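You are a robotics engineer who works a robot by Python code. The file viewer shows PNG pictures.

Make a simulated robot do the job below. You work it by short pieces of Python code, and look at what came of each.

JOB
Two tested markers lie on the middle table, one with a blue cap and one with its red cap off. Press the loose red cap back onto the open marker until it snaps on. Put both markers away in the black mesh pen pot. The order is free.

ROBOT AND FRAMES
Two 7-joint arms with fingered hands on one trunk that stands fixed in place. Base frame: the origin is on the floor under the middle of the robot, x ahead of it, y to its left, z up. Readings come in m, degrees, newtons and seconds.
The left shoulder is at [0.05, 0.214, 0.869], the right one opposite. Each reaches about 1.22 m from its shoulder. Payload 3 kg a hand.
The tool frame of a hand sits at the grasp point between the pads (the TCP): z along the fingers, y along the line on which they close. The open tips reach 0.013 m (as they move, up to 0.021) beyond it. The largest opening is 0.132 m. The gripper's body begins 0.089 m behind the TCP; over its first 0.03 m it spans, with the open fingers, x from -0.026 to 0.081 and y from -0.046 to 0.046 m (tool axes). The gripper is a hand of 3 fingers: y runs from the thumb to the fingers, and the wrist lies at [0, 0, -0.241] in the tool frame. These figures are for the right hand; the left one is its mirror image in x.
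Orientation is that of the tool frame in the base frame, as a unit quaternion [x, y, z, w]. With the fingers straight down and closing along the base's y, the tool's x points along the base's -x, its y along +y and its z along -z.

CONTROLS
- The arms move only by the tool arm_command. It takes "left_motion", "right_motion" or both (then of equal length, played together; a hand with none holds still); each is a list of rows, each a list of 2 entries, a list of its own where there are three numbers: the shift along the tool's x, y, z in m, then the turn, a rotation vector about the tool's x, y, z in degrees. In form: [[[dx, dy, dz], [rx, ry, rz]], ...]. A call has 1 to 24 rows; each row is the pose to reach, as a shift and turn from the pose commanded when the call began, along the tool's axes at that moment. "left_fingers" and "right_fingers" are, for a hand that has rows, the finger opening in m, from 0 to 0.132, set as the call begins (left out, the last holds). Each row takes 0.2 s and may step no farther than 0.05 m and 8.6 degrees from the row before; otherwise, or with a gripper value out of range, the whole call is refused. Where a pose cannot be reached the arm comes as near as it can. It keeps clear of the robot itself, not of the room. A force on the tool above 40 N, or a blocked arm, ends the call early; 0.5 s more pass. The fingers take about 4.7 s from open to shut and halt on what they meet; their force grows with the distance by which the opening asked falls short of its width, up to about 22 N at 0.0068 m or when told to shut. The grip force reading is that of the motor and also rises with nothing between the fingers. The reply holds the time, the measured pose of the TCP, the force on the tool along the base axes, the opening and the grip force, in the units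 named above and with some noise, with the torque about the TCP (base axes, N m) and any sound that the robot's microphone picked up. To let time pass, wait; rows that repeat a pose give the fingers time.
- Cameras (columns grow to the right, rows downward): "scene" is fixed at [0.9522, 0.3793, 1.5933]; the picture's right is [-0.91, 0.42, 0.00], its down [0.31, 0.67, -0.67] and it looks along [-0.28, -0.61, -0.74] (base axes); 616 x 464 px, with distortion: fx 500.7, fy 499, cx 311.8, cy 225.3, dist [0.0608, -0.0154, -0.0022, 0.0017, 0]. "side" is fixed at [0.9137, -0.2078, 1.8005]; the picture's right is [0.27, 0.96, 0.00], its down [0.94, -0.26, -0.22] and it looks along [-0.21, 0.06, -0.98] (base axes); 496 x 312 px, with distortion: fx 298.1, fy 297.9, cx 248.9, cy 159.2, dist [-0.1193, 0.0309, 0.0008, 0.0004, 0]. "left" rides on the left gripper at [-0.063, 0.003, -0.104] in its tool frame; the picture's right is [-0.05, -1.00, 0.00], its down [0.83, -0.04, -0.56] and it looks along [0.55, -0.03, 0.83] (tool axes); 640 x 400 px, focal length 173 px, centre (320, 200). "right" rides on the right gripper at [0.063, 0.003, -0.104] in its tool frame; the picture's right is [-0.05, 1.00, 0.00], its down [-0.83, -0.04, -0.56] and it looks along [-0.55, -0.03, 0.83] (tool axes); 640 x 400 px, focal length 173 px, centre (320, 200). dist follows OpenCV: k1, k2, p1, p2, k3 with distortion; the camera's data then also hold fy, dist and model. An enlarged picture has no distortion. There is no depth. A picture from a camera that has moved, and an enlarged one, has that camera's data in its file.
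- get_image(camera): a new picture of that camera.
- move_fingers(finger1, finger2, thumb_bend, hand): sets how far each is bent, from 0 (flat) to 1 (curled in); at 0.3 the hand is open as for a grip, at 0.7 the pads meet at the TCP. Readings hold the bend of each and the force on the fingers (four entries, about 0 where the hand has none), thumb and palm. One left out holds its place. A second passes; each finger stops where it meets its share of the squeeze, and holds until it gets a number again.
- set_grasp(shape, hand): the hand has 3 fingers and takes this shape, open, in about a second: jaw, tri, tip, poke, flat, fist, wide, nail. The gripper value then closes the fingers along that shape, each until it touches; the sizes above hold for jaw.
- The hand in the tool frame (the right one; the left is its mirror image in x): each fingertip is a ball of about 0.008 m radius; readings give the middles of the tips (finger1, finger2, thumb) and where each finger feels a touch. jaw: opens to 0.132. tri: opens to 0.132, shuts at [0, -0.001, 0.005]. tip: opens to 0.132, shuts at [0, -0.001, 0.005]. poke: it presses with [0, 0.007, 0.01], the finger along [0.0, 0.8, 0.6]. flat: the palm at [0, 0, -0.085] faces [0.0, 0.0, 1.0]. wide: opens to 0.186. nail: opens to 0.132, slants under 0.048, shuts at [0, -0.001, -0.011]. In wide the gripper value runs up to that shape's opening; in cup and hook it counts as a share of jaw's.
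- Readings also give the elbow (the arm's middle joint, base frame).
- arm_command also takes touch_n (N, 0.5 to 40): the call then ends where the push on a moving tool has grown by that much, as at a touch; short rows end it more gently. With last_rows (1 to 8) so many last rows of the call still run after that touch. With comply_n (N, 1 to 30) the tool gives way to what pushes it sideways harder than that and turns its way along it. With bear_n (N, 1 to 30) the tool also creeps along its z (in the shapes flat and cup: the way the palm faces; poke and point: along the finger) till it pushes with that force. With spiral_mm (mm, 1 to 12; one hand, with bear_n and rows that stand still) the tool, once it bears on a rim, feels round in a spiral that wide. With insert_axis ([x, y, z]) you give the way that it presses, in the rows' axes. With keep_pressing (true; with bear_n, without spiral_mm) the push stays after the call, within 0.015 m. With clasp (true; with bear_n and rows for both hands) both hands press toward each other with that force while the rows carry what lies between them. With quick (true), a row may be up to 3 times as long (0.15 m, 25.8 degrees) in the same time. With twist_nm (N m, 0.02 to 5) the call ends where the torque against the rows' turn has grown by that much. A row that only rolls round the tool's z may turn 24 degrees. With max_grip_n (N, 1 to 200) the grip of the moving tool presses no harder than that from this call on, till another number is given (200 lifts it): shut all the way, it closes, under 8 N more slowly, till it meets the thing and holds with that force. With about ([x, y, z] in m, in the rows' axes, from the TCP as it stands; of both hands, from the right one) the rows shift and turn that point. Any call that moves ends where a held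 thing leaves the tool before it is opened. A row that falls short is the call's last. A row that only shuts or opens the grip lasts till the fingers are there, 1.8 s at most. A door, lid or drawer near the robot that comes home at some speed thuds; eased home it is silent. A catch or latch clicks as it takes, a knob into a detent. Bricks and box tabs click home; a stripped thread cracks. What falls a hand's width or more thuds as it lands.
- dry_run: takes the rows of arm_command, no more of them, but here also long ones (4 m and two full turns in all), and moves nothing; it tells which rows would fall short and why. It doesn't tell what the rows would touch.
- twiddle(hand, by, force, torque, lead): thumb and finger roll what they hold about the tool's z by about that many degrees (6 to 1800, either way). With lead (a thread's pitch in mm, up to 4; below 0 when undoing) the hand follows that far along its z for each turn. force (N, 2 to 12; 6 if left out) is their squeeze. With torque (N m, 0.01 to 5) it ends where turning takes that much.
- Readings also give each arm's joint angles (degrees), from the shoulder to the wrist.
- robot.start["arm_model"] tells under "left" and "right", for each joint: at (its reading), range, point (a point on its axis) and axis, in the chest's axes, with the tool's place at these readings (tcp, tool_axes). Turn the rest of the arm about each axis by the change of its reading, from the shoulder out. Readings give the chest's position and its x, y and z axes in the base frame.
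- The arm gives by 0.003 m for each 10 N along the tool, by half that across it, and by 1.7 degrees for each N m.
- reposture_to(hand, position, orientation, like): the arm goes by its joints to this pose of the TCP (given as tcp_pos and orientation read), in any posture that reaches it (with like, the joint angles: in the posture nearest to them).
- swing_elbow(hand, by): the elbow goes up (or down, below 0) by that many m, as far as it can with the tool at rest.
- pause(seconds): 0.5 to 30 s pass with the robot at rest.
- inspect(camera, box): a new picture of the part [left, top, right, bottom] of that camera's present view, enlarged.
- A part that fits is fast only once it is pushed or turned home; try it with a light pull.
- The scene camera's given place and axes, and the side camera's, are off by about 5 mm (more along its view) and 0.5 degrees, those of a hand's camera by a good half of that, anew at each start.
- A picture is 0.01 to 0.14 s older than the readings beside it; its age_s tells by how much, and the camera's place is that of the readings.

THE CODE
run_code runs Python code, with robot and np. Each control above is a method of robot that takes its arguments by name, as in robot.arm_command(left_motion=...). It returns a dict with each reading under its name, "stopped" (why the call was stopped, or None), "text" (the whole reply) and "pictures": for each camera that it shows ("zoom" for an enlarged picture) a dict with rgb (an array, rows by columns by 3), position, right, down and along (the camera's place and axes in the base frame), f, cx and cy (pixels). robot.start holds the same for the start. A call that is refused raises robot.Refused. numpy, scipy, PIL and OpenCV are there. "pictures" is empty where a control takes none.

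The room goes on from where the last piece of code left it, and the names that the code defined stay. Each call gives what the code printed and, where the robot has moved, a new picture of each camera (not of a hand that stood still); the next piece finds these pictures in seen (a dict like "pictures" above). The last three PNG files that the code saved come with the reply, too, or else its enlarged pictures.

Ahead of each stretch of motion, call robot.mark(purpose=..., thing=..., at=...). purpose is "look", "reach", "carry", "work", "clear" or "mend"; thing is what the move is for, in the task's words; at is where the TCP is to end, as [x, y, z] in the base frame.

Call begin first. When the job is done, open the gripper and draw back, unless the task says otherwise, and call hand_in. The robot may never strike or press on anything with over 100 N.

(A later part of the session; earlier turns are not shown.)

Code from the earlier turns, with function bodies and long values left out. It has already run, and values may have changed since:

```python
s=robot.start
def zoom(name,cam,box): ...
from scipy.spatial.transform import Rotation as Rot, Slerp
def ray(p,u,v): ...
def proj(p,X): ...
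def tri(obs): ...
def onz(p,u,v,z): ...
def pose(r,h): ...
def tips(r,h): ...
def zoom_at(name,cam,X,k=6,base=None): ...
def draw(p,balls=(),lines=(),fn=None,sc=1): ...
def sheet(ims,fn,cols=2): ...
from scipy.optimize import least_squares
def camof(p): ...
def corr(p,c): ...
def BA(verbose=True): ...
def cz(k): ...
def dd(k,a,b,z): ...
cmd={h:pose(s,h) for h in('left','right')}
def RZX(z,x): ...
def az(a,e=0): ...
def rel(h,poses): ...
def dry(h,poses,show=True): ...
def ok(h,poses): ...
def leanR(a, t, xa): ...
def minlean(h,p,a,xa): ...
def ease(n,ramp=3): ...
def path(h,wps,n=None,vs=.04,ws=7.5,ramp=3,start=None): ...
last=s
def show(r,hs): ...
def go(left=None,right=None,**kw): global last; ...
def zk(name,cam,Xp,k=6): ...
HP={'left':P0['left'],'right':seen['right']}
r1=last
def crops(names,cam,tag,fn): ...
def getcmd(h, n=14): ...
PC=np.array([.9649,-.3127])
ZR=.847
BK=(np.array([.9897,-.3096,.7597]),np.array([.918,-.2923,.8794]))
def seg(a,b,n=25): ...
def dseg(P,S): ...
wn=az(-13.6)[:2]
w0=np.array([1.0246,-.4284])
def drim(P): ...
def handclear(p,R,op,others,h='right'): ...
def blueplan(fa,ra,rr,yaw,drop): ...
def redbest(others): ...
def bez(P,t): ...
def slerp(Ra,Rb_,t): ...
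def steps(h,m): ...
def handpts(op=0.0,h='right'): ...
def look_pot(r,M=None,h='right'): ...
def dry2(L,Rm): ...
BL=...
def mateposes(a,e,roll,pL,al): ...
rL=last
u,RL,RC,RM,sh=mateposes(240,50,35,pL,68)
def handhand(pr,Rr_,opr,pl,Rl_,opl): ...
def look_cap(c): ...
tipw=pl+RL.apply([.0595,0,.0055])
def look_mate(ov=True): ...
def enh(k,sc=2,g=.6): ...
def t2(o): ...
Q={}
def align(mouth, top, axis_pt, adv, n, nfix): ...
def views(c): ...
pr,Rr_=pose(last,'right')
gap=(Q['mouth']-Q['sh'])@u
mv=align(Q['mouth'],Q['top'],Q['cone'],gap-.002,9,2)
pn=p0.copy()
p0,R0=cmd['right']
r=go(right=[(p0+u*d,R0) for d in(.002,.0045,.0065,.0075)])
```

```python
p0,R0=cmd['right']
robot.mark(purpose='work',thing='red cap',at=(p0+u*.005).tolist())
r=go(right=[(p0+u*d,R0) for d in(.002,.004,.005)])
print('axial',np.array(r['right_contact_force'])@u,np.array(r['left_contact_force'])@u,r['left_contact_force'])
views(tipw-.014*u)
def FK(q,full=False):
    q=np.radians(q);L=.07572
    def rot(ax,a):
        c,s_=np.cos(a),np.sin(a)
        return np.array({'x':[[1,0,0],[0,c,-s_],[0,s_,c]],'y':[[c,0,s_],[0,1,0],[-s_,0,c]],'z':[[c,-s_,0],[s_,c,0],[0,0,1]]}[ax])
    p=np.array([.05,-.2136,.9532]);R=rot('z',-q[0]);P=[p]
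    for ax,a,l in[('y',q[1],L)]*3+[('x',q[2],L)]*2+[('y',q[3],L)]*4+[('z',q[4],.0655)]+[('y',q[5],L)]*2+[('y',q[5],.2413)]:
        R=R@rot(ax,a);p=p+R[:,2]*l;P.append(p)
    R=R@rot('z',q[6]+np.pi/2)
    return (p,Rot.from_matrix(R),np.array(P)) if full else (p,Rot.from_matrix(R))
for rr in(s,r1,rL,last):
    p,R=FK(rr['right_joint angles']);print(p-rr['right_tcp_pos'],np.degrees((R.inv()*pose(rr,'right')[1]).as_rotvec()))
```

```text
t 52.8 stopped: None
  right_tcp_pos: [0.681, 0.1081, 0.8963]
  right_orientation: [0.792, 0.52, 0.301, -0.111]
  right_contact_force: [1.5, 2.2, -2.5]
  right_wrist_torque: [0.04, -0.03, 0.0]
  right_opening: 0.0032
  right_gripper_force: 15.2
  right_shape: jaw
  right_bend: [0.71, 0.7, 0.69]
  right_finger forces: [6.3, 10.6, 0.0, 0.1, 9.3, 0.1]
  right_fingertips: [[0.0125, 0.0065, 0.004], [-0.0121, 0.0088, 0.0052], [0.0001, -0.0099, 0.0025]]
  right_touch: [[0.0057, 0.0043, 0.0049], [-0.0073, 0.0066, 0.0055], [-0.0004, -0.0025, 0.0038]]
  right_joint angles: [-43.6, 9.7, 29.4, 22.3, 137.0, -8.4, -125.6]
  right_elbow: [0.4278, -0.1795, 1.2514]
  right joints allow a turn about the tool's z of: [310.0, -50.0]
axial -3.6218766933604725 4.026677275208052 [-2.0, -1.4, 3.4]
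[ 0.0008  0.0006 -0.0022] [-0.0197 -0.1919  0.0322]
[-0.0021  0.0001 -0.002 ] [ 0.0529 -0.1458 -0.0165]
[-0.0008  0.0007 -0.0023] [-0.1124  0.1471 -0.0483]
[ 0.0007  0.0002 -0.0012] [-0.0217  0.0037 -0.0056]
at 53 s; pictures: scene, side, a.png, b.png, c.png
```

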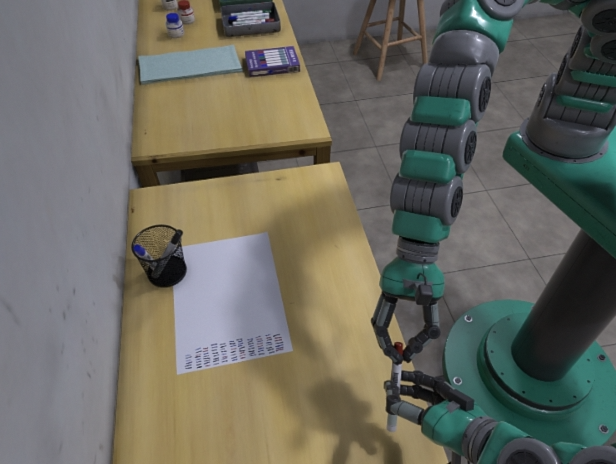

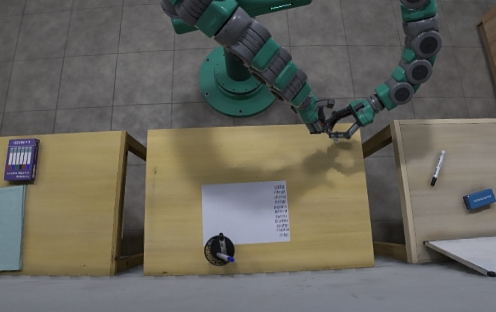

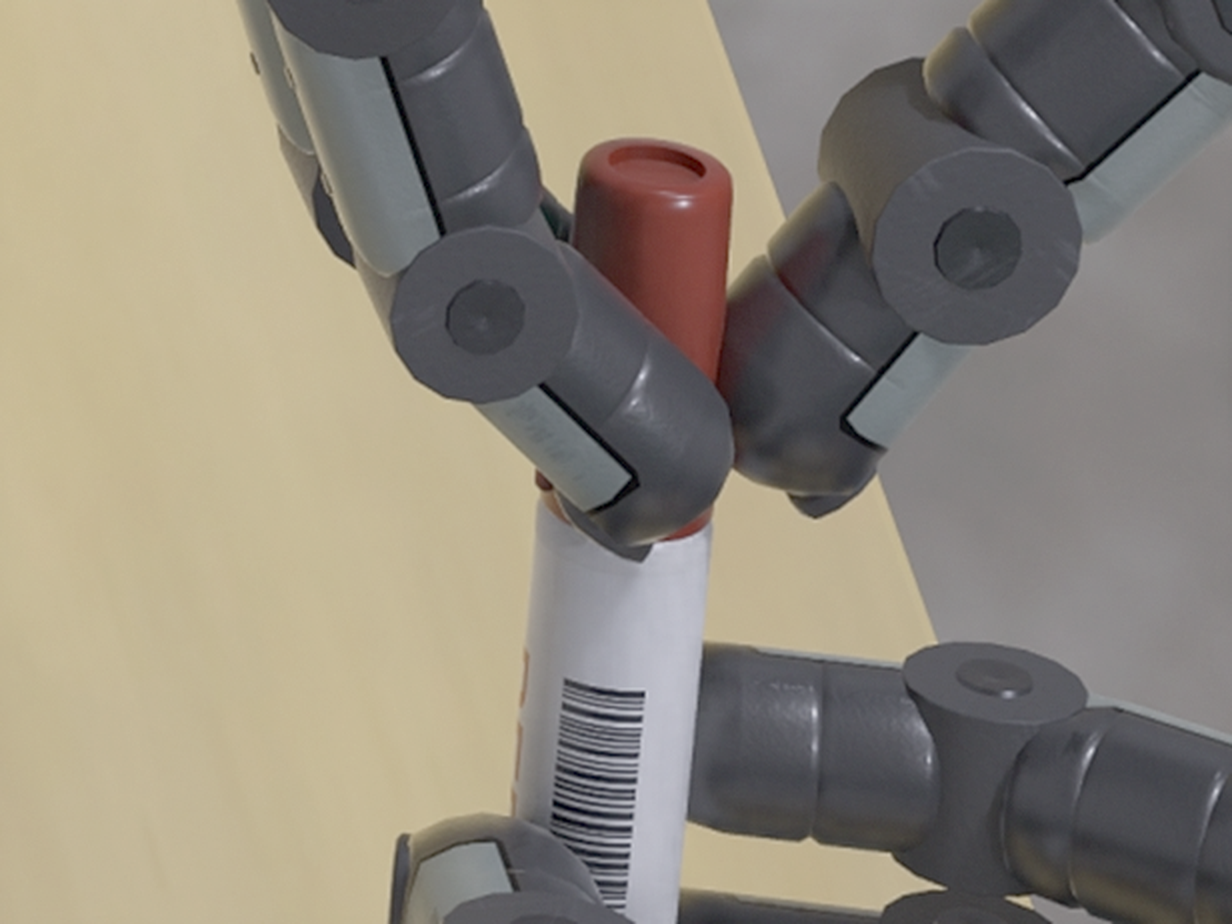

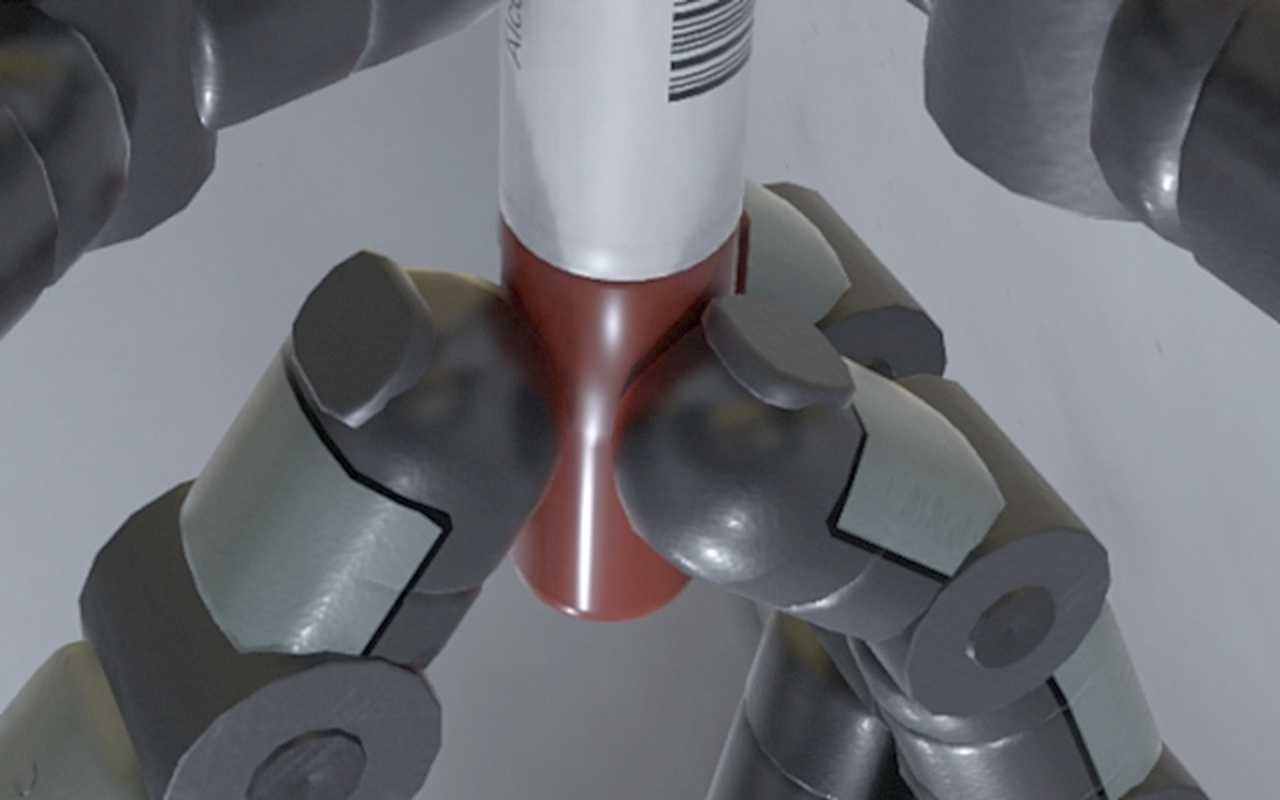

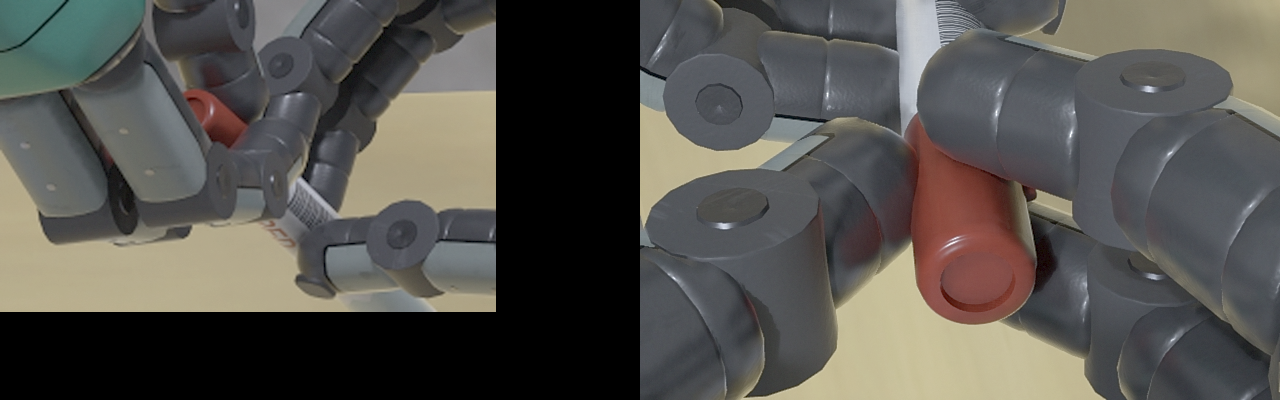

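```python
p0,R0=cmd['left']
pe=p0+R0.apply([.002,0,-.11])+[0,0,.04]
pa=p0+.002*u
mv=[(pa,R0)]+[(bez([pa,pa+R0.apply([0,0,-.06]),pe],a),R0) for a in np.r_[.005,.015,.03,.03+.97*ease(8,3)]]
print(ok('left',mv))
robot.mark(purpose='clear',thing='marker with the red cap',at=pe.tolist())
r=go(left=mv,left_fingers=0.06)
show(r,['right'])
pr,Rr_=pose(last,'right');c=pr-.05*u
HP['right']=robot.get_image(camera='right')['pictures']['right'];HP['left']=robot.get_image(camera='left')['pictures']['left']
zk('s1','scene',c,4);zk('d1','side',c,6);zk('l3','left',c,3);zk('r2','right',c,4)
sheet([enh(k,1,.8) for k in('s1','d1','l3','r2')],'a.png')
```

```text
(True, 'every row is in reach')
t 55.6 stopped: None
  left_tcp_pos: [0.679, 0.2306, 0.9592]
  left_orientation: [-0.543, 0.685, -0.437, -0.215]
  left_contact_force: [-0.3, 0.7, 0.2]
  left_wrist_torque: [-0.01, -0.04, -0.02]
  left_opening: 0.0598
  left_gripper_force: 0.2
  left_shape: jaw
  left_bend: [0.52, 0.52, 0.52]
  left_finger forces: [0.0, 0.0, 0.0, 0.0, 0.1, 0.0]
  left_fingertips: [[-0.0118, 0.037, 0.0051], [0.0124, 0.0379, 0.0043], [0.0, -0.0385, 0.0045]]
  left_joint angles: [-0.1, 14.6, 24.1, 16.3, 21.6, 27.7, 129.1]
  left_elbow: [0.4125, 0.4388, 1.2418]
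  left joints allow a turn about the tool's z of: [300.0, -50.0]
t 55.6 stopped: None
  right_tcp_pos: [0.6819, 0.1083, 0.8971]
  right_orientation: [0.792, 0.52, 0.301, -0.111]
  right_contact_force: [-0.1, -0.2, -0.5]
  right_wrist_torque: [-0.03, 0.0, 0.01]
  right_opening: 0.0035
  right_gripper_force: 10.9
  right_shape: jaw
  right_bend: [0.71, 0.7, 0.68]
  right_finger forces: [5.8, 10.8, 0.1, 0.0, 9.1, 0.0]
  right_fingertips: [[0.0116, 0.0057, 0.0045], [-0.012, 0.0081, 0.005], [0.0001, -0.0099, 0.0025]]
  right_touch: [[0.0061, 0.0061, 0.0036], [-0.0068, 0.0053, 0.005], [-0.0006, -0.0035, 0.004]]
  right_joint angles: [-43.5, 9.6, 29.4, 22.3, 136.9, -8.5, -125.5]
  right_elbow: [0.4226, -0.1744, 1.2564]
  left joints allow a turn about the tool's z of: [300.0, -50.0]
at 56 s; pictures: scene, left, side, a.png
```

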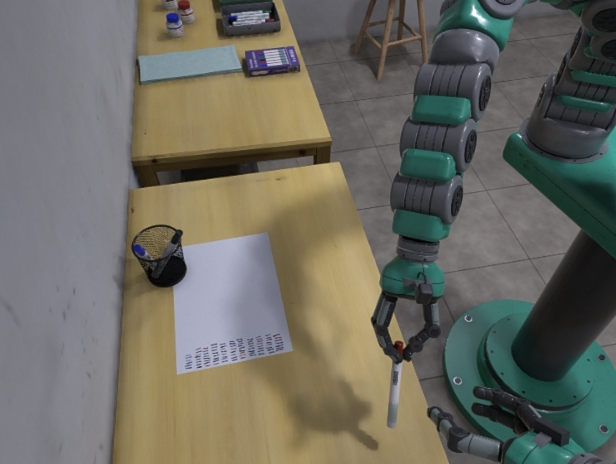

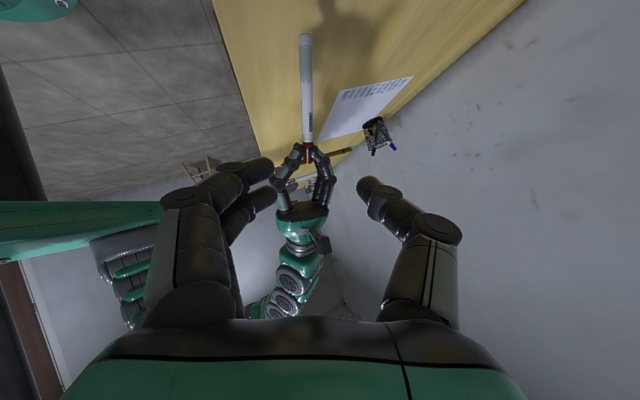

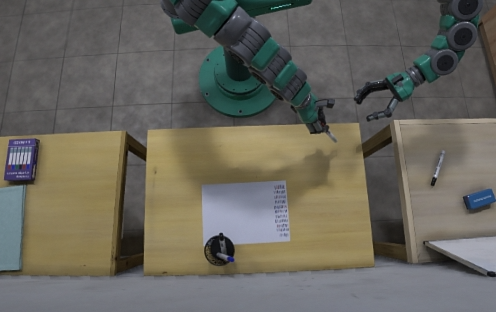

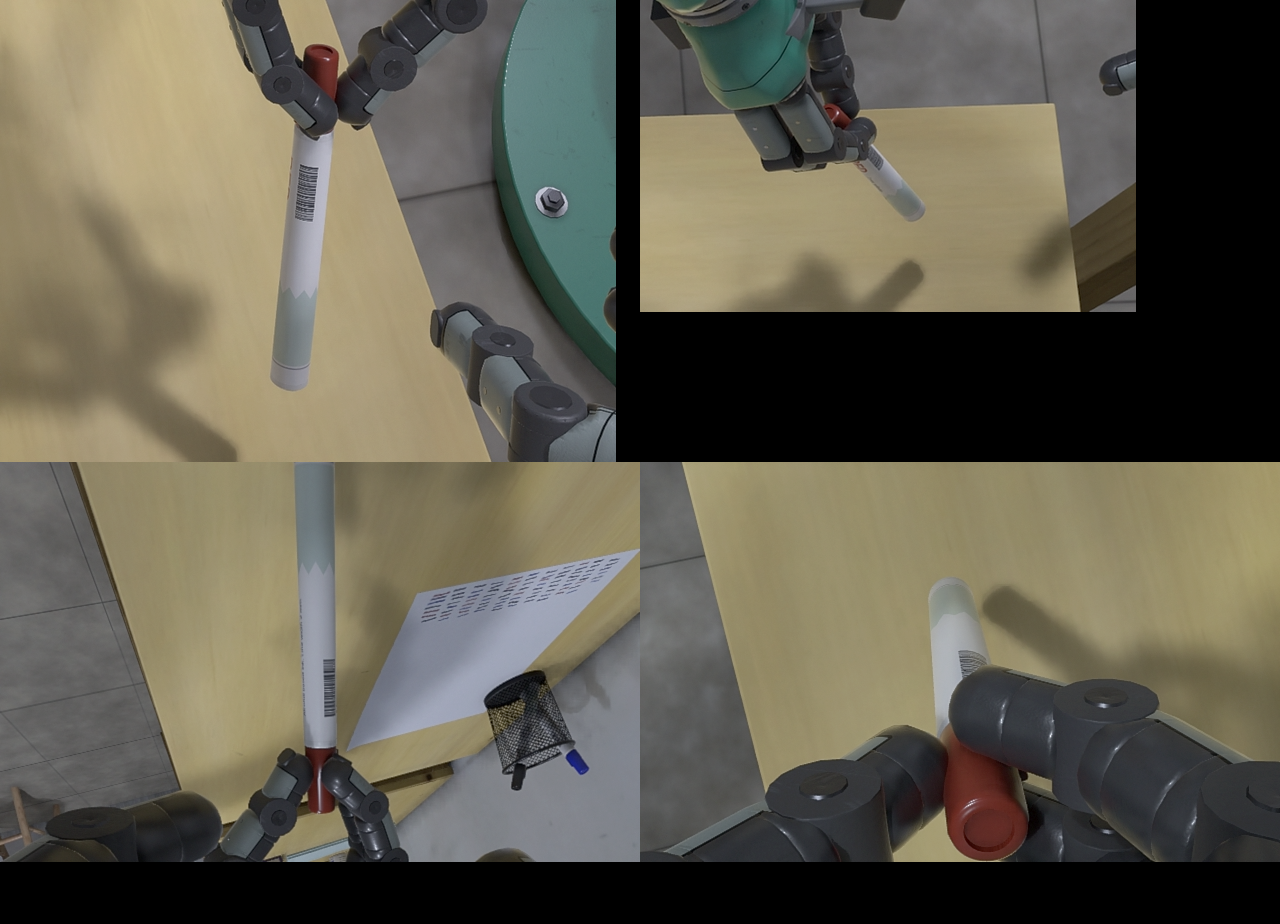

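```python
tail,e1=tri([(cz('s1'),289,380),(cz('d1'),915-640,211),(cz('r2'),948-640,594-462)])
top,e2=tri([(cz('s1'),321,50),(cz('l3'),321,811-462),(cz('r2'),989-640,829-462)])
tT=Rr_.inv().apply(tail-pr);tP=Rr_.inv().apply(top-pr);print(tT,tP,e1,e2,np.linalg.norm(tail-top))
tP=np.array([-.0005,.0052,-.020]);dT=(tT-tP)/np.linalg.norm(tT-tP);tT=tP+.141*dT;print(tT)
BL=(BL[1]+(BL[0]-BL[1])*.141/np.linalg.norm(BL[0]-BL[1]),BL[1])
lo,hi=np.array(s['arm_model']['right']['range']).T
def toolfor(foot,ud,xa):
    A=RZX(dT,[1,0,0]);R=RZX(-ud,az(xa))*A.inv();return foot-R.apply(tT),R
def IK(p,R,q0,w=1e-4):
    def f(q):
        a,b=FK(q);return np.r_[a+[0,0,.002]-p,.3*(b.inv()*R).as_rotvec(),w*(q-q0)/(hi-lo)*10]
    o=least_squares(f,np.clip(q0,lo+.6,hi-.6),bounds=(lo+.5,hi-.5));return o.x,np.linalg.norm(o.fun[:6])
qn=np.array(last['right_joint angles'])
def slot(lean,a):
    ud=az(a,90-lean)
    g=np.array([[x,y] for x in np.arange(-.02,.03,.001) for y in np.arange(-.03,.03,.001)])
    Fo=np.c_[g+PC,np.full(len(g),.759)]
    P=Fo[:,None]+np.linspace(0.008,.2,50)[None,:,None]*ud
    rl=Fo+ud*(ZR-.759)/ud[2]
    c=np.min([dseg(P,S).min(1)-.015 for S in(BK,BL)]+[drim(P).min(1)-.0075,.030-np.linalg.norm(g,axis=1),.035-np.linalg.norm(rl[:,:2]-PC,axis=1)],0)
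    i=c.argmax();return c[i],Fo[i],ud
for lean in(16,20,24):
  for a in(145,160,175,190):
    c,ft,ud=slot(lean,a);out=[]
    for q0 in([-45,20,25,5,150,-25,-100],[6,16,0,8,0,25,0]):
        for d in(.11,0):
            p,R=toolfor(ft+d*ud,ud,80);q,e=IK(p,R,np.array(q0,float));out.append('%.3f(%.0f,%.0f)'%(e,q[4],q[5]))
    print(lean,a,'%.4f'%c,ft,p,handclear(p,R,.02,[BK,BL])[:3],out)
```

```text
[-0.0018 -0.0059  0.1211] [ 0.0014  0.0044 -0.0194] [1.5, 1.4, 2.6] [1.0, 1.9, 2.3] 0.14097137617739364
[-0.0018 -0.0058  0.1206]
16 145 0.0080 [ 0.9649 -0.3347  0.759 ] [ 0.9343 -0.3144  0.874 ] [0.0048 0.0218 0.004 ] ['0.024(163,-27)', '0.029(163,-23)', '0.000(-9,34)', '0.000(-8,30)']
16 160 0.0079 [ 0.9649 -0.3307  0.759 ] [ 0.9303 -0.3181  0.874 ] [0.0096 0.0285 0.0053] ['0.030(163,-24)', '0.036(163,-21)', '0.000(-4,28)', '0.000(-4,26)']
16 175 0.0069 [ 0.9649 -0.3237  0.759 ] [ 0.9285 -0.3195  0.874 ] [0.0114 0.032  0.0064] ['0.043(163,-23)', '0.049(163,-19)', '0.000(1,27)', '0.000(1,25)']
16 190 0.0066 [ 0.9659 -0.3207  0.759 ] [ 0.9298 -0.3252  0.8741] [0.0149 0.0357 0.0063] ['0.061(163,-22)', '0.066(163,-18)', '0.000(6,29)', '0.000(6,26)']
20 145 0.0058 [ 0.9669 -0.3367  0.759 ] [ 0.9299 -0.3118  0.8712] [0.0065 0.024  0.0025] ['0.001(163,-25)', '0.009(163,-22)', '0.000(-11,25)', '0.000(-11,23)']
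20 160 0.0054 [ 0.9689 -0.3337  0.759 ] [ 0.9269 -0.3183  0.8711] [0.0125 0.0318 0.0039] ['0.013(163,-22)', '0.022(163,-19)', '0.000(-5,23)', '0.000(-6,21)']
20 175 0.0041 [ 0.9689 -0.3217  0.759 ] [ 0.9245 -0.3168  0.8712] [0.0125 0.0343 0.0056] ['0.029(163,-20)', '0.037(163,-17)', '0.000(1,22)', '0.000(1,20)']
20 190 0.0036 [ 0.9689 -0.3177  0.759 ] [ 0.925  -0.3236  0.8713] [0.0166 0.0387 0.006 ] ['0.052(163,-19)', '0.059(163,-16)', '0.000(7,23)', '0.000(8,21)']
24 145 0.0026 [ 0.9729 -0.3387  0.759 ] [ 0.9295 -0.3093  0.8678] [ 0.0065  0.0233 -0.0007] ['0.000(152,-23)', '0.000(160,-21)', '0.000(-14,21)', '0.000(-15,20)']
24 160 0.0031 [ 0.9739 -0.3377  0.759 ] [ 0.9247 -0.3197  0.8677] [0.0128 0.0349 0.0027] ['0.000(159,-19)', '0.008(163,-17)', '0.000(-7,18)', '0.000(-8,17)']
24 175 0.0013 [ 0.9729 -0.3187  0.759 ] [ 0.9209 -0.3132  0.8678] [0.0068 0.0364 0.006 ] ['0.017(163,-17)', '0.027(163,-14)', '0.000(1,17)', '0.000(1,16)']
24 190 0.0008 [ 0.9729 -0.3157  0.759 ] [ 0.9214 -0.323   0.8679] [0.0128 0.0414 0.0061] ['0.047(161,-16)', '0.054(163,-13)', '0.000(10,19)', '0.000(11,17)']
at 56 s; pictures: none, as the robot has not moved
```

```python
c,ftR,udR=slot(18,185);print(c,ftR)
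for nm,(ft,ud,xa) in {'hover':(ftR+.135*udR,udR,95),'mid':(np.array([.83,-.25,.90]),az(190,65),100),'mid2':(np.array([.86,-.31,.90]),udR,110)}.items():
    p,R=toolfor(ft,ud,xa);q,e=IK(p,R,np.array([-8,14,8,10,0,25,0.]));print(nm,p,q,e)
    for t in np.linspace(0,1,11):
        pp,RR,P=FK(qn+(q-qn)*t,True);T_=pp+RR.apply(tT)
        print('  ',pp,T_,'line %.3f wall %.3f'%(dseg(pp,(pr,p)),(w0-T_[:2])@wn),'pot %.3f'%min(dseg(T_,BK),dseg(T_,BL),drim(T_)),'hand %.3f'%handhand(pp,RR,0,*cmd['left'],.05))
```

```text
0.005124742381678513 [ 0.9669 -0.3197  0.759 ]
hover [ 0.8847 -0.3262  1.001 ] [  0.5965  20.2398   6.1299   4.5612   1.1335  26.3675 -17.5207] 7.788858051360044e-07
   [0.6817 0.1069 0.8975] [0.7196 0.167  0.7999] line 0.001 wall 0.436 pot 0.494 hand 0.096
   [0.806  0.0255 0.9507] [0.879  0.0718 0.8665] line 0.081 wall 0.259 pot 0.347 hand 0.170
   [ 0.8921 -0.0388  1.0265] [ 0.9881 -0.001   0.9638] line 0.151 wall 0.136 pot 0.287 hand 0.258
   [ 0.9426 -0.0768  1.1023] [ 1.0495 -0.0389  1.0609] line 0.212 wall 0.067 pot 0.299 hand 0.332
   [ 0.9656 -0.0904  1.158 ] [ 1.0739 -0.0449  1.1302] line 0.258 wall 0.042 pot 0.344 hand 0.376
   [ 0.9708 -0.0908  1.1811] [ 1.0743 -0.0346  1.1547] line 0.278 wall 0.044 pot 0.369 hand 0.395
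   [ 0.9659 -0.0939  1.1695] [ 1.061  -0.0298  1.132 ] line 0.265 wall 0.058 pot 0.353 hand 0.399
   [ 0.9551 -0.1143  1.1309] [ 1.0398 -0.0505  1.0732] line 0.223 wall 0.074 pot 0.296 hand 0.400
   [ 0.9391 -0.1608  1.0793] [ 1.0116 -0.1083  0.9983] line 0.158 wall 0.088 pot 0.202 hand 0.412
   [ 0.9164 -0.2338  1.0309] [ 0.9744 -0.2029  0.9296] line 0.081 wall 0.102 pot 0.089 hand 0.442
   [ 0.8847 -0.3262  0.999 ] [ 0.9253 -0.3233  0.8854] line 0.002 wall 0.121 pot 0.032 hand 0.492
mid [ 0.7764 -0.2588  1.0078] [ -3.8377  10.3777   9.8392  19.1568  -9.1141  14.3042 -15.7633] 6.59986455720437e-07
   [0.6817 0.1069 0.8975] [0.7196 0.167  0.7999] line 0.001 wall 0.436 pot 0.494 hand 0.096
   [0.7563 0.0525 0.9356] [0.8185 0.1028 0.8452] line 0.060 wall 0.325 pot 0.393 hand 0.146
   [0.8124 0.0106 0.986 ] [0.8928 0.0552 0.908 ] line 0.113 wall 0.242 pot 0.333 hand 0.188
   [ 0.8484 -0.0171  1.0375] [0.9401 0.0269 0.9726] line 0.158 wall 0.189 pot 0.319 hand 0.230
   [ 0.8659 -0.0326  1.0794] [0.9623 0.0149 1.0243] line 0.189 wall 0.165 pot 0.325 hand 0.264
   [ 0.8686 -0.0416  1.1037] [0.9642 0.0112 1.0523] line 0.204 wall 0.162 pot 0.334 hand 0.285
   [ 0.8605 -0.0524  1.107 ] [0.9514 0.0047 1.0517] line 0.197 wall 0.173 pot 0.329 hand 0.299
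   [ 0.8455 -0.0738  1.091 ] [ 0.9291 -0.017   1.025 ] line 0.169 wall 0.190 pot 0.302 hand 0.314
   [ 0.826  -0.1132  1.062 ] [ 0.9008 -0.064   0.981 ] line 0.122 wall 0.206 pot 0.248 hand 0.340
   [ 0.803  -0.175   1.0297] [ 0.8678 -0.142   0.9334] line 0.063 wall 0.220 pot 0.167 hand 0.369
   [ 0.7764 -0.2588  1.0058] [ 0.83  -0.25   0.898] line 0.002 wall 0.231 pot 0.099 hand 0.418
mid2 [ 0.8194 -0.3138  1.0136] [ -2.3929  14.9944   8.9153  11.4892  -4.7508  22.249  -31.1886] 1.4865524762414274e-07
   [0.6817 0.1069 0.8975] [0.7196 0.167  0.7999] line 0.001 wall 0.436 pot 0.494 hand 0.096
   [0.7839 0.0404 0.9464] [0.8525 0.0894 0.86  ] line 0.079 wall 0.289 pot 0.370 hand 0.156
   [ 0.8568 -0.0112  1.0127] [0.9465 0.0315 0.9441] line 0.147 wall 0.184 pot 0.312 hand 0.222
   [ 0.9007 -0.0431  1.0789] [ 1.0014 -0.      1.0283] line 0.202 wall 0.123 pot 0.311 hand 0.282
   [ 0.9202 -0.0573  1.1295] [ 1.0235 -0.0081  1.091 ] line 0.241 wall 0.100 pot 0.338 hand 0.323
   [ 0.9225 -0.0625  1.154 ] [ 1.0222 -0.0047  1.1179] line 0.258 wall 0.102 pot 0.357 hand 0.345
   [ 0.914  -0.0708  1.1493] [ 1.0061 -0.0067  1.1049] line 0.246 wall 0.117 pot 0.347 hand 0.355
   [ 0.8989 -0.0945  1.1204] [ 0.9812 -0.0309  1.0591] line 0.208 wall 0.136 pot 0.301 hand 0.365
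   [ 0.8789 -0.1423  1.0782] [ 0.9496 -0.0892  0.9961] line 0.148 wall 0.153 pot 0.222 hand 0.381
   [ 0.853  -0.2169  1.0373] [ 0.9101 -0.1845  0.9359] line 0.076 wall 0.169 pot 0.122 hand 0.417
   [ 0.8194 -0.3138  1.0116] [ 0.86  -0.31   0.898] line 0.002 wall 0.188 pot 0.063 hand 0.474
at 56 s; pictures: none, as the robot has not moved
```

```python
cmd['right']=(getcmd('right'),cmd['right'][1])
p0,R0=cmd['right'];print(p0,np.degrees((R0.inv()*pose(last,'right')[1]).as_rotvec()))
def carry(ft,ud,xa,d0=.118,n=16):
    ph,R=toolfor(ft+d0*ud,ud,xa)
    return [(bez([p0,p0+[0.01,-.08,.08],ph+[-.05,.0,.05],ph],a),slerp(R0,R,b)) for a,b in zip(ease(n,4),ease(n,4))]
for lean in(22,24,26,28):
  for a in(145,152,160):
    c,ft,ud=slot(lean,a);xa=70
    pe,R=toolfor(ft+.012*ud,ud,xa)
    mv=carry(ft,ud,xa)+[toolfor(ft+d*ud,ud,xa) for d in(.09,.06,.03,.012)]
    q,e=IK(pe,R,np.array([-45,20,25,5,150,-25,-100.]))
    print(lean,a,'%.4f'%c,ft,pe,handclear(pe,R,.02,[BK,BL])[:3],q.round(),ok('right',mv)[1][:130])
```

```text
[0.6818 0.1083 0.8971] [0.1294 0.2221 0.1039]
22 145 0.0044 [ 0.9699 -0.3377  0.759 ] [ 0.9263 -0.3074  0.8806] [0.0006 0.0313 0.011 ] [ -22.   26.   15.    1.  163.  -24. -167.] every row is in reach
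22 152 0.0055 [ 0.9699 -0.3367  0.759 ] [ 0.9231 -0.3116  0.8806] [0.005  0.037  0.0123] [ -21.   24.   16.    3.  163.  -22. -168.] every row is in reach
22 160 0.0044 [ 0.9719 -0.3367  0.759 ] [ 0.9223 -0.3179  0.8806] [0.0094 0.0419 0.0124] [ -19.   23.   16.    6.  163.  -20. -168.] right hand would fall short: row 20 (row 20: joint 5 at its end (1 is at the shoulder); short by 0.018 m and 0.0 degrees; another 
24 145 0.0026 [ 0.9729 -0.3387  0.759 ] [ 0.9258 -0.306   0.8787] [0.0011 0.031  0.0091] [ -25.   25.   17.    2.  160.  -22. -166.] every row is in reach
24 152 0.0041 [ 0.9719 -0.3367  0.759 ] [ 0.9214 -0.3096  0.8787] [0.006  0.0374 0.0113] [ -27.   24.   20.    3.  161.  -21. -169.] every row is in reach
24 160 0.0031 [ 0.9739 -0.3377  0.759 ] [ 0.9203 -0.3175  0.8787] [0.0109 0.0432 0.0115] [ -25.   23.   19.    5.  163.  -20. -171.] every row is in reach
26 145 0.0006 [ 0.9779 -0.3387  0.759 ] [ 0.9274 -0.3036  0.8766] [-0.0002  0.0286  0.0061] [ -28.   25.   19.    3.  158.  -21. -165.] every row is in reach
26 152 0.0026 [ 0.9729 -0.3387  0.759 ] [ 0.9187 -0.3096  0.8766] [0.0089 0.0398 0.0112] [ -30.   23.   22.    4.  158.  -19. -168.] every row is in reach
26 160 0.0020 [ 0.9759 -0.3377  0.759 ] [ 0.9184 -0.3161  0.8766] [0.0121 0.0439 0.0108] [ -30.   23.   23.    5.  161.  -19. -171.] every row is in reach
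28 145 -0.0015 [ 0.9689 -0.3427  0.759 ] [ 0.9151 -0.3053  0.8744] [0.0054 0.0401 0.0132] [ -33.   23.   22.    5.  151.  -19. -163.] every row is in reach
28 152 0.0012 [ 0.9749 -0.3397  0.759 ] [ 0.9171 -0.3087  0.8744] [0.0085 0.041  0.0106] [ -33.   23.   23.    5.  154.  -18. -166.] every row is in reach
28 160 0.0008 [ 0.9779 -0.3377  0.759 ] [ 0.9166 -0.3147  0.8744] [0.0113 0.0448 0.0104] [ -32.   22.   25.    6.  158.  -17. -170.] every row is in reach
at 56 s; pictures: scene, side
```

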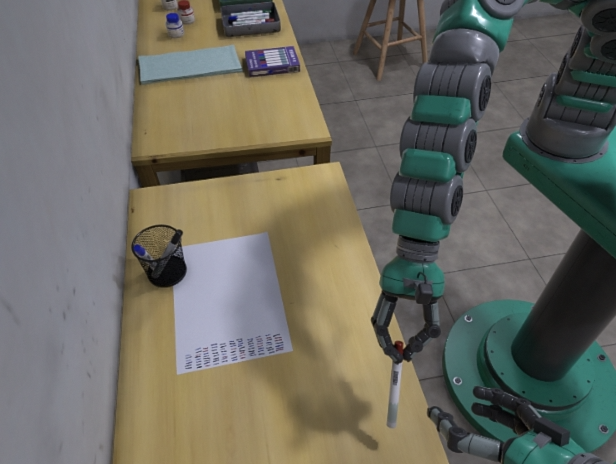

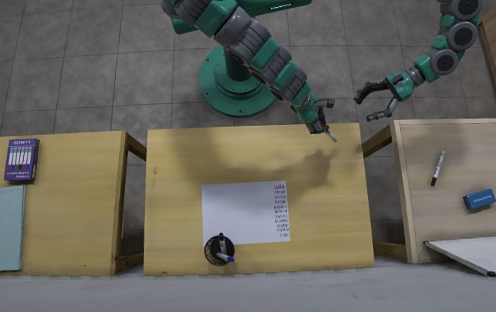

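```python
c,ftR,udR=slot(24,154);xaR=64
ph,RP=toolfor(ftR+.135*udR,udR,xaR)
n=19
mv=[(bez([p0,p0+[0.02,-.10,.09],ph+.05*udR+[-.02,0,0],ph],a),slerp(R0,RP,b)) for a,b in zip(ease(n,4),np.r_[ease(n-3,4),1,1,1])]
ins=[toolfor(ftR+d*udR,udR,xaR) for d in(.1,.06,.03,.008)]
cl=[]
for p,R in mv:
    M=p+R.apply(seg(tT,tP));cl.append([M[0,2],dseg(M,BK).min()-.015,drim(M).min()-.0075])
cl=np.array(cl);print(c,ftR,cl.T,steps('right',mv));o=ok('right',mv+ins);print(o,handclear(*ins[-1],.02,[BK,BL]))
assert o[0] and cl[:,1:].min()>.004
robot.mark(purpose='carry',thing='marker with the red cap',at=ins[-1][0].tolist())
r=go(right=mv)
def look_red():
    pr,Rr_=pose(last,'right');M=pr+Rr_.apply([tT,tP]);print(M,cmd['right'][0])
    HP['right']=robot.get_image(camera='right')['pictures']['right']
    c=(M.mean(0)+np.r_[PC,.83])/2
    L=[M,BK,BL]
    sheet([draw(zk('s1','scene',c,3.5),[],L),draw(zk('d1','side',c,6),[],L),draw(zk('l3','left',c,6),[],L),draw(zk('r2','right',M[0],4),[],L)],'a.png')
look_red()
```

```text
0.004109480849493002 [ 0.9719 -0.3367  0.759 ] [[0.8022 0.808  0.8164 0.8272 0.8398 0.8515 0.8622 0.8716 0.8798 0.8867 0.8921 0.896  0.898  0.8979 0.8953 0.8915 0.8874 0.8841 0.8823]
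 [0.4387 0.4312 0.4188 0.4    0.3724 0.3382 0.2987 0.2554 0.2103 0.1661 0.1237 0.0844 0.0506 0.0239 0.0073 0.0039 0.0046 0.0056 0.0059]
 [0.4454 0.4388 0.4275 0.4092 0.3793 0.3429 0.3013 0.258  0.2151 0.1737 0.1351 0.101  0.0739 0.0546 0.0421 0.035  0.03   0.0266 0.0249]] (np.float64(0.03962342314402612), np.float64(3.4312822804670198))
(True, 'every row is in reach') [0.0061 0.039  0.0076 0.0863]
Traceback (most recent call last):
  File "code47", line 10, in <module>
    assert o[0] and cl[:,1:].min()>.004
           ^^^^^^^^^^^^^^^^^^^^^^^^^^^^
AssertionError
at 56 s; pictures: scene, side
```

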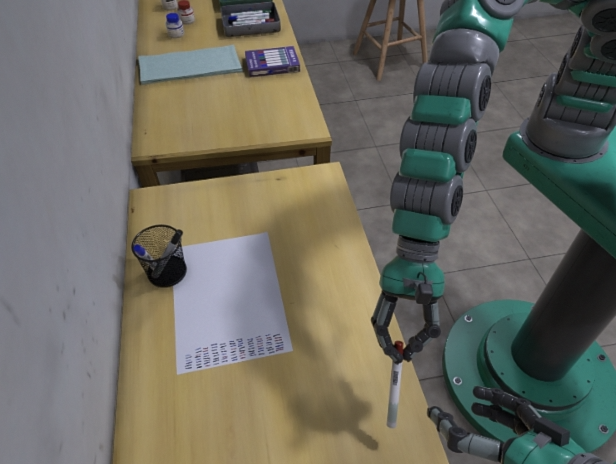

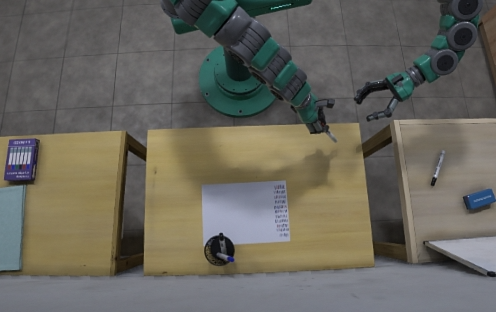

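```python
ph,RP=toolfor(ftR+.13*udR+[0,-.008,0],udR,xaR)
n=20
mv=[(bez([p0,p0+[0.02,-.12,.09],ph+.05*udR+[-.025,-.03,0],ph],a),slerp(R0,RP,b)) for a,b in zip(ease(n,4),np.r_[ease(n-3,4),1,1,1])]
cl=[]
for p,R in mv:
    M=p+R.apply(seg(tT,tP));cl.append([M[0,2],dseg(M,BK).min()-.015,drim(M).min()-.0075])
cl=np.array(cl);print(cl.min(0),steps('right',mv));o=ok('right',mv+ins);print(o)
assert o[0] and cl[:,1:].min()>.010
robot.mark(purpose='carry',thing='marker with the red cap',at=ins[-1][0].tolist())
r=go(right=mv)
def look_red():
    pr,Rr_=pose(last,'right');M=pr+Rr_.apply([tT,tP]);print(M,cmd['right'][0])
    HP['right']=robot.get_image(camera='right')['pictures']['right']
    c=(M.mean(0)+np.r_[PC,.83])/2
    L=[M,BK,BL]
    sheet([draw(zk('s1','scene',c,3.5),[],L),draw(zk('d1','side',c,6),[],L),draw(zk('l3','left',c,6),[],L),draw(zk('r2','right',M[0],4),[],L)],'a.png')
look_red()
```

```text
[0.802  0.0127 0.0204] (np.float64(0.039101431914326815), np.float64(3.167337489661861))
(True, 'every row is in reach')
t 60.0 stopped: None
  right_tcp_pos: [0.877, -0.2987, 0.986]
  right_orientation: [0.823, 0.512, 0.132, 0.206]
  right_contact_force: [-0.4, 0.4, -0.4]
  right_wrist_torque: [0.0, -0.02, -0.02]
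  right_opening: 0.0029
  right_gripper_force: 10.1
  right_shape: jaw
  right_bend: [0.71, 0.7, 0.69]
  right_finger forces: [5.9, 10.4, 0.0, 0.0, 8.7, 0.0]
  right_fingertips: [[0.0116, 0.0057, 0.0045], [-0.0116, 0.0084, 0.0046], [0.0001, -0.0099, 0.0025]]
  right_touch: [[0.0061, 0.0061, 0.005], [-0.0072, 0.0051, 0.0051], [-0.0008, -0.0022, 0.0044]]
  right_joint angles: [-28.5, 18.1, 19.6, 6.5, 148.5, -22.0, -158.0]
  right_elbow: [0.507, -0.2078, 1.2642]
  right joints allow a turn about the tool's z of: [340.0, -20.0]
[[ 0.9233 -0.3226  0.8771]
 [ 0.8723 -0.2971  1.0061]] [ 0.8776 -0.2979  0.9865]
at 60 s; pictures: scene, right, side, a.png
```

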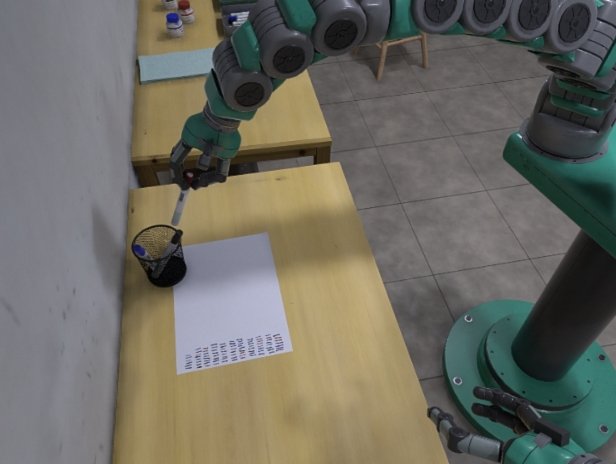

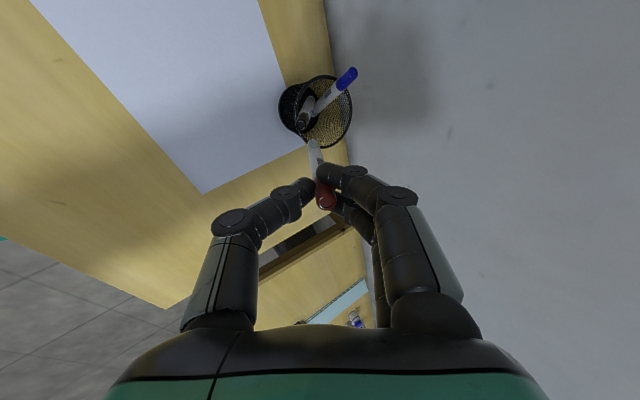

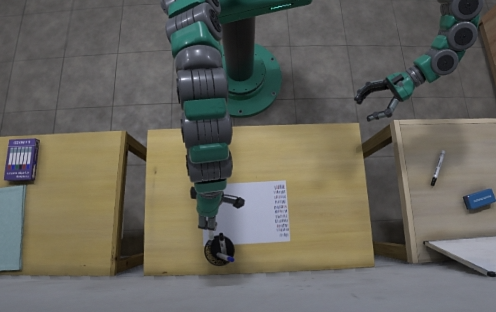

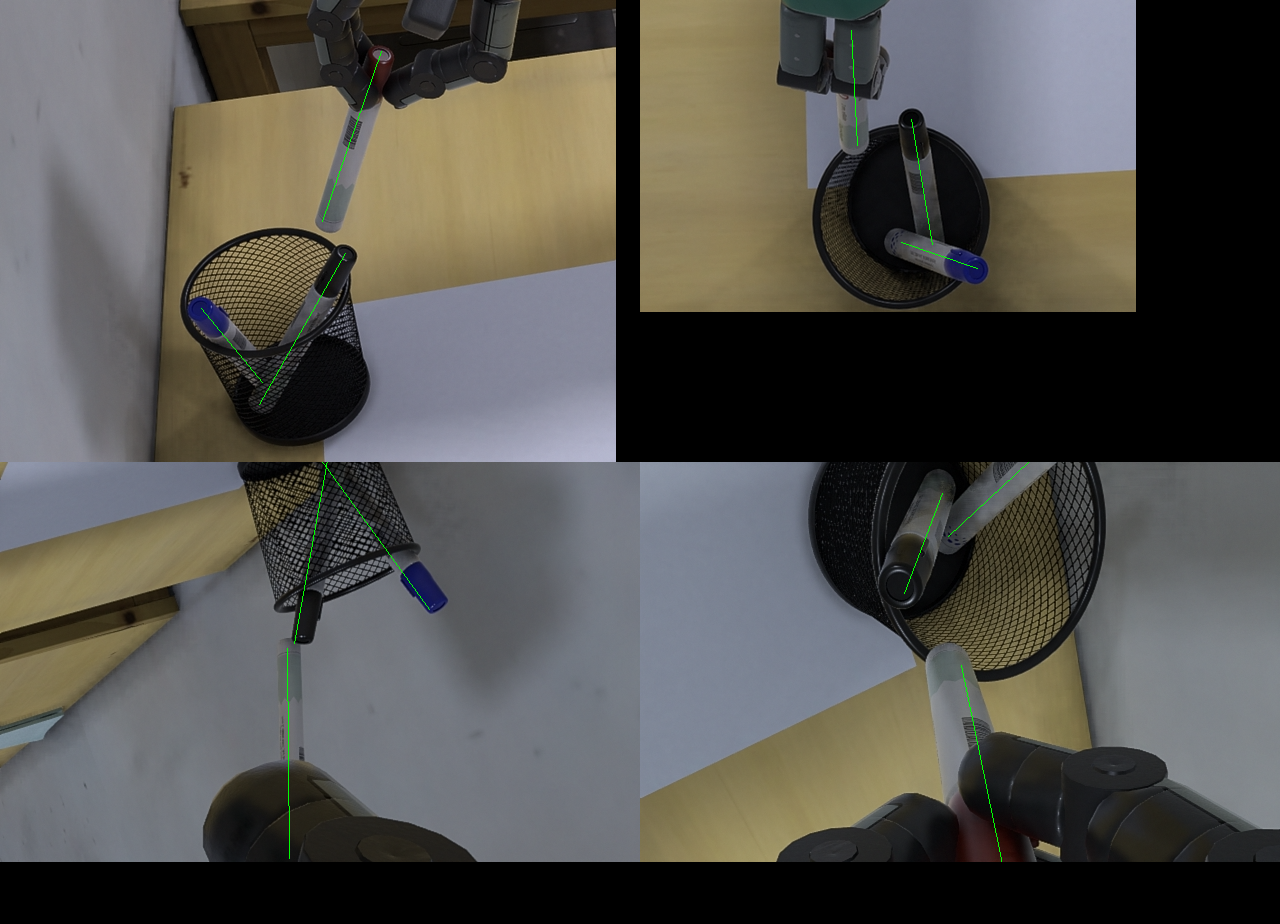

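```python
pr,Rr_=pose(last,'right')
tail,e1=tri([(cz('s1'),329,223),(cz('d1'),213,144)]);print(tail,e1)
pc_,Rc_=cmd['right']
tT=Rc_.inv().apply(tail-pc_);dT=(tT-tP)/np.linalg.norm(tT-tP);print(tT,np.linalg.norm(tT-tP))
pe,RP=toolfor(ftR+.008*udR,udR,xaR)
fe=ftR+.008*udR
n=12;mv=[]
for a,b in zip(ease(n,3),np.r_[ease(5,1),np.ones(n-5)]):
    R=slerp(Rc_,RP,b);f=bez([tail,ftR+.10*udR+[.010,.002,0],ftR+.05*udR,fe],a);mv.append((f-R.apply(tT),R))
cl=[]
for p,R in mv:
    M=p+R.apply(seg(tT,tP,60));cl.append(np.r_[M[0],dseg(M,BK).min()-.015,dseg(M,BL).min()-.015,drim(M).min()-.0075,handclear(p,R,0,[BK,BL])[:3]])
cl=np.array(cl);print(cl);o=ok('right',mv);print(o)
assert o[0] and cl[:,3:].min()>.002
robot.mark(purpose='carry',thing='marker with the red cap',at=pe.tolist())
r=go(right=mv)
look_red()
```

```text
[ 0.921  -0.3255  0.8718] [0.9, 0.9]
[-0.0068 -0.0098  0.1252] 0.14609583960598468
[[ 0.923  -0.3248  0.8699  0.0148  0.0651  0.0124  0.0891  0.1246  0.1249]
 [ 0.9268 -0.3237  0.8659  0.0131  0.0604  0.009   0.084   0.1199  0.1199]
 [ 0.932  -0.3227  0.8592  0.0111  0.0538  0.0053  0.0758  0.1123  0.1119]
 [ 0.9381 -0.3223  0.849   0.0093  0.0458  0.0054  0.0641  0.1018  0.1002]
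 [ 0.9435 -0.3229  0.8376  0.008   0.0386  0.0066  0.0516  0.091   0.0877]
 [ 0.9484 -0.3243  0.8254  0.0071  0.0319  0.0068  0.0385  0.0803  0.0744]
 [ 0.9529 -0.3263  0.8125  0.0065  0.0256  0.0064  0.0253  0.0703  0.0607]
 [ 0.9573 -0.3287  0.7993  0.0061  0.0196  0.0056  0.0124  0.0617  0.0466]
 [ 0.9618 -0.3313  0.786   0.0059  0.0135  0.0047  0.0017  0.0548  0.0324]
 [ 0.9653 -0.3333  0.776   0.0059  0.0089  0.0043 -0.0018  0.0499  0.0218]
 [ 0.9677 -0.3346  0.7695  0.0059  0.0058  0.0042 -0.0009  0.0463  0.0148]
 [ 0.969  -0.3353  0.7663  0.0059  0.0042  0.0041 -0.0004  0.0447  0.0113]]
(True, 'every row is in reach')
Traceback (most recent call last):
  File "code49", line 14, in <module>
    assert o[0] and cl[:,3:].min()>.002
           ^^^^^^^^^^^^^^^^^^^^^^^^^^^^
AssertionError
at 60 s; pictures: scene, side
```

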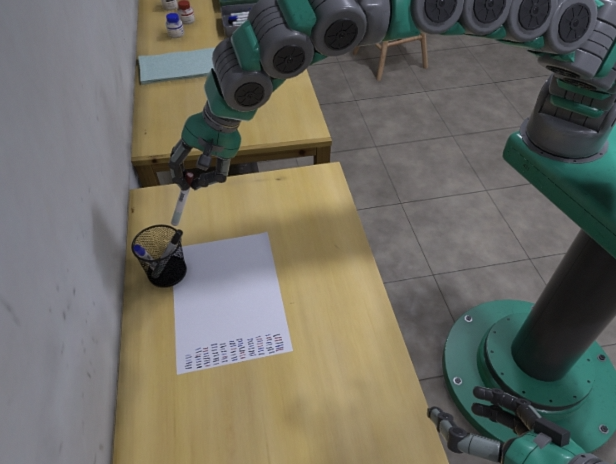

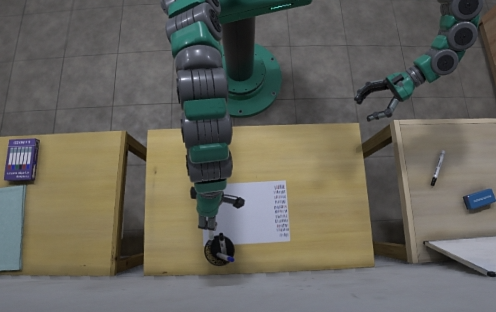

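```python
tail,e1=tri([(cz('s1'),329,223),(cz('d1'),213,144),(cz('l3'),282,645-462),(cz('r2'),307,670-462)]);print(tail,e1)
tT=Rc_.inv().apply(tail-pc_);dT=(tT-tP)/np.linalg.norm(tT-tP);print(tT,np.linalg.norm(tT-tP))
_hp=handpts
def hp2(op):
    H=_hp(op).copy()
    for j,dy in((0,-.007),(1,-.005),(2,.003)):
        H[j*18:(j+1)*18,1]+=dy*np.linspace(0,1,18)
    return H
BKc=(BK[0],BK[1]-.003*(BK[1]-BK[0])/.141)
def endclear(f,ud,xa):
    p,R=toolfor(f,ud,xa);M=p+R.apply(seg(tT,tP,50));o=[dseg(M,BK).min()-.015,dseg(M,BL).min()-.015,drim(M).min()-.0075,.031-np.linalg.norm(f[:2]-PC),.035-np.linalg.norm((f+ud*(ZR-f[2])/ud[2])[:2]-PC)]
    h=[]
    for op in(0,.02):
        H=hp2(op);P=p+R.apply(H[:,:3]);h+=[min((dseg(P+d*ud,BKc)-H[:,3]-.007).min() for d in(0,.01,.02)),(drim(P)-H[:,3]).min()]
    return np.array(o+h)
from scipy.optimize import minimize
for zf in(.770,.780):
  for lean,a in((22,160),(24,160),(24,165),(26,165),(26,170),(28,170)):
    ud=az(a,90-lean)
    o=minimize(lambda x:-endclear(np.r_[x[:2]/1000,zf],ud,min(x[2],66)).min(),[966,-334,60],method='Nelder-Mead',options=dict(initial_simplex=[[966,-334,60],[969,-334,60],[966,-331,60],[966,-334,50]],maxfev=150))
    f=np.r_[o.x[:2]/1000,zf];xa=min(o.x[2],66)
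    print(zf,lean,a,round(xa),f,endclear(f,ud,xa),ok('right',[toolfor(f+d*ud,ud,xa) for d in(.08,.05,.02,0)])[1][:100])
```

```text
[ 0.9208 -0.3243  0.8727] [0.6, 1.5, 0.7, 1.6]
[-0.0059 -0.0099  0.124 ] 0.14491720430002974
0.77 22 160 66 [ 0.9702 -0.3375  0.77  ] [0.0145 0.0057 0.0057 0.0057 0.0072 0.0063 0.0163 0.0066 0.0136] right hand would fall short: row 4 (row 4: joint 5 at its end (1 is at the shoulder); short by 0.011
0.77 24 160 65 [ 0.972 -0.338  0.77 ] [0.0139 0.0047 0.0047 0.0047 0.0064 0.006  0.0145 0.0064 0.012 ] every row is in reach
0.77 24 165 63 [ 0.9737 -0.3383  0.77  ] [0.0164 0.0039 0.0039 0.0039 0.0055 0.0094 0.0146 0.0095 0.0119] every row is in reach
0.77 26 165 60 [ 0.9756 -0.3386  0.77  ] [0.0162 0.003  0.003  0.003  0.0048 0.0087 0.0127 0.0088 0.0103] every row is in reach
0.77 26 170 46 [ 0.9775 -0.3386  0.77  ] [0.0161 0.0022 0.0022 0.0022 0.0038 0.0057 0.0132 0.0069 0.0099] every row is in reach
0.77 28 170 66 [ 0.9795 -0.3385  0.77  ] [0.0156 0.0013 0.0013 0.0013 0.0032 0.0107 0.011  0.0151 0.0093] every row is in reach
0.78 22 160 66 [ 0.968  -0.3369  0.78  ] [0.0152 0.0099 0.0066 0.0066 0.0082 0.0085 0.0265 0.0066 0.0237] every row is in reach
0.78 24 160 66 [ 0.9698 -0.3369  0.78  ] [0.0145 0.0087 0.0063 0.0063 0.0079 0.0072 0.0247 0.0063 0.0221] every row is in reach
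0.78 24 165 66 [ 0.972  -0.3361  0.78  ] [0.0149 0.0066 0.0066 0.0066 0.0083 0.0099 0.0247 0.0084 0.0218] every row is in reach
0.78 26 165 66 [ 0.9737 -0.3363  0.78  ] [0.0149 0.0058 0.0058 0.0058 0.0076 0.0093 0.0228 0.0087 0.0203] every row is in reach
0.78 26 170 66 [ 0.9754 -0.3365  0.78  ] [0.0148 0.005  0.005  0.005  0.0067 0.0135 0.0229 0.0123 0.0203] every row is in reach
0.78 28 170 66 [ 0.9771 -0.3366  0.78  ] [0.0147 0.0042 0.0042 0.0042 0.0061 0.0117 0.0211 0.0129 0.0187] every row is in reach
at 60 s; pictures: scene, side
```

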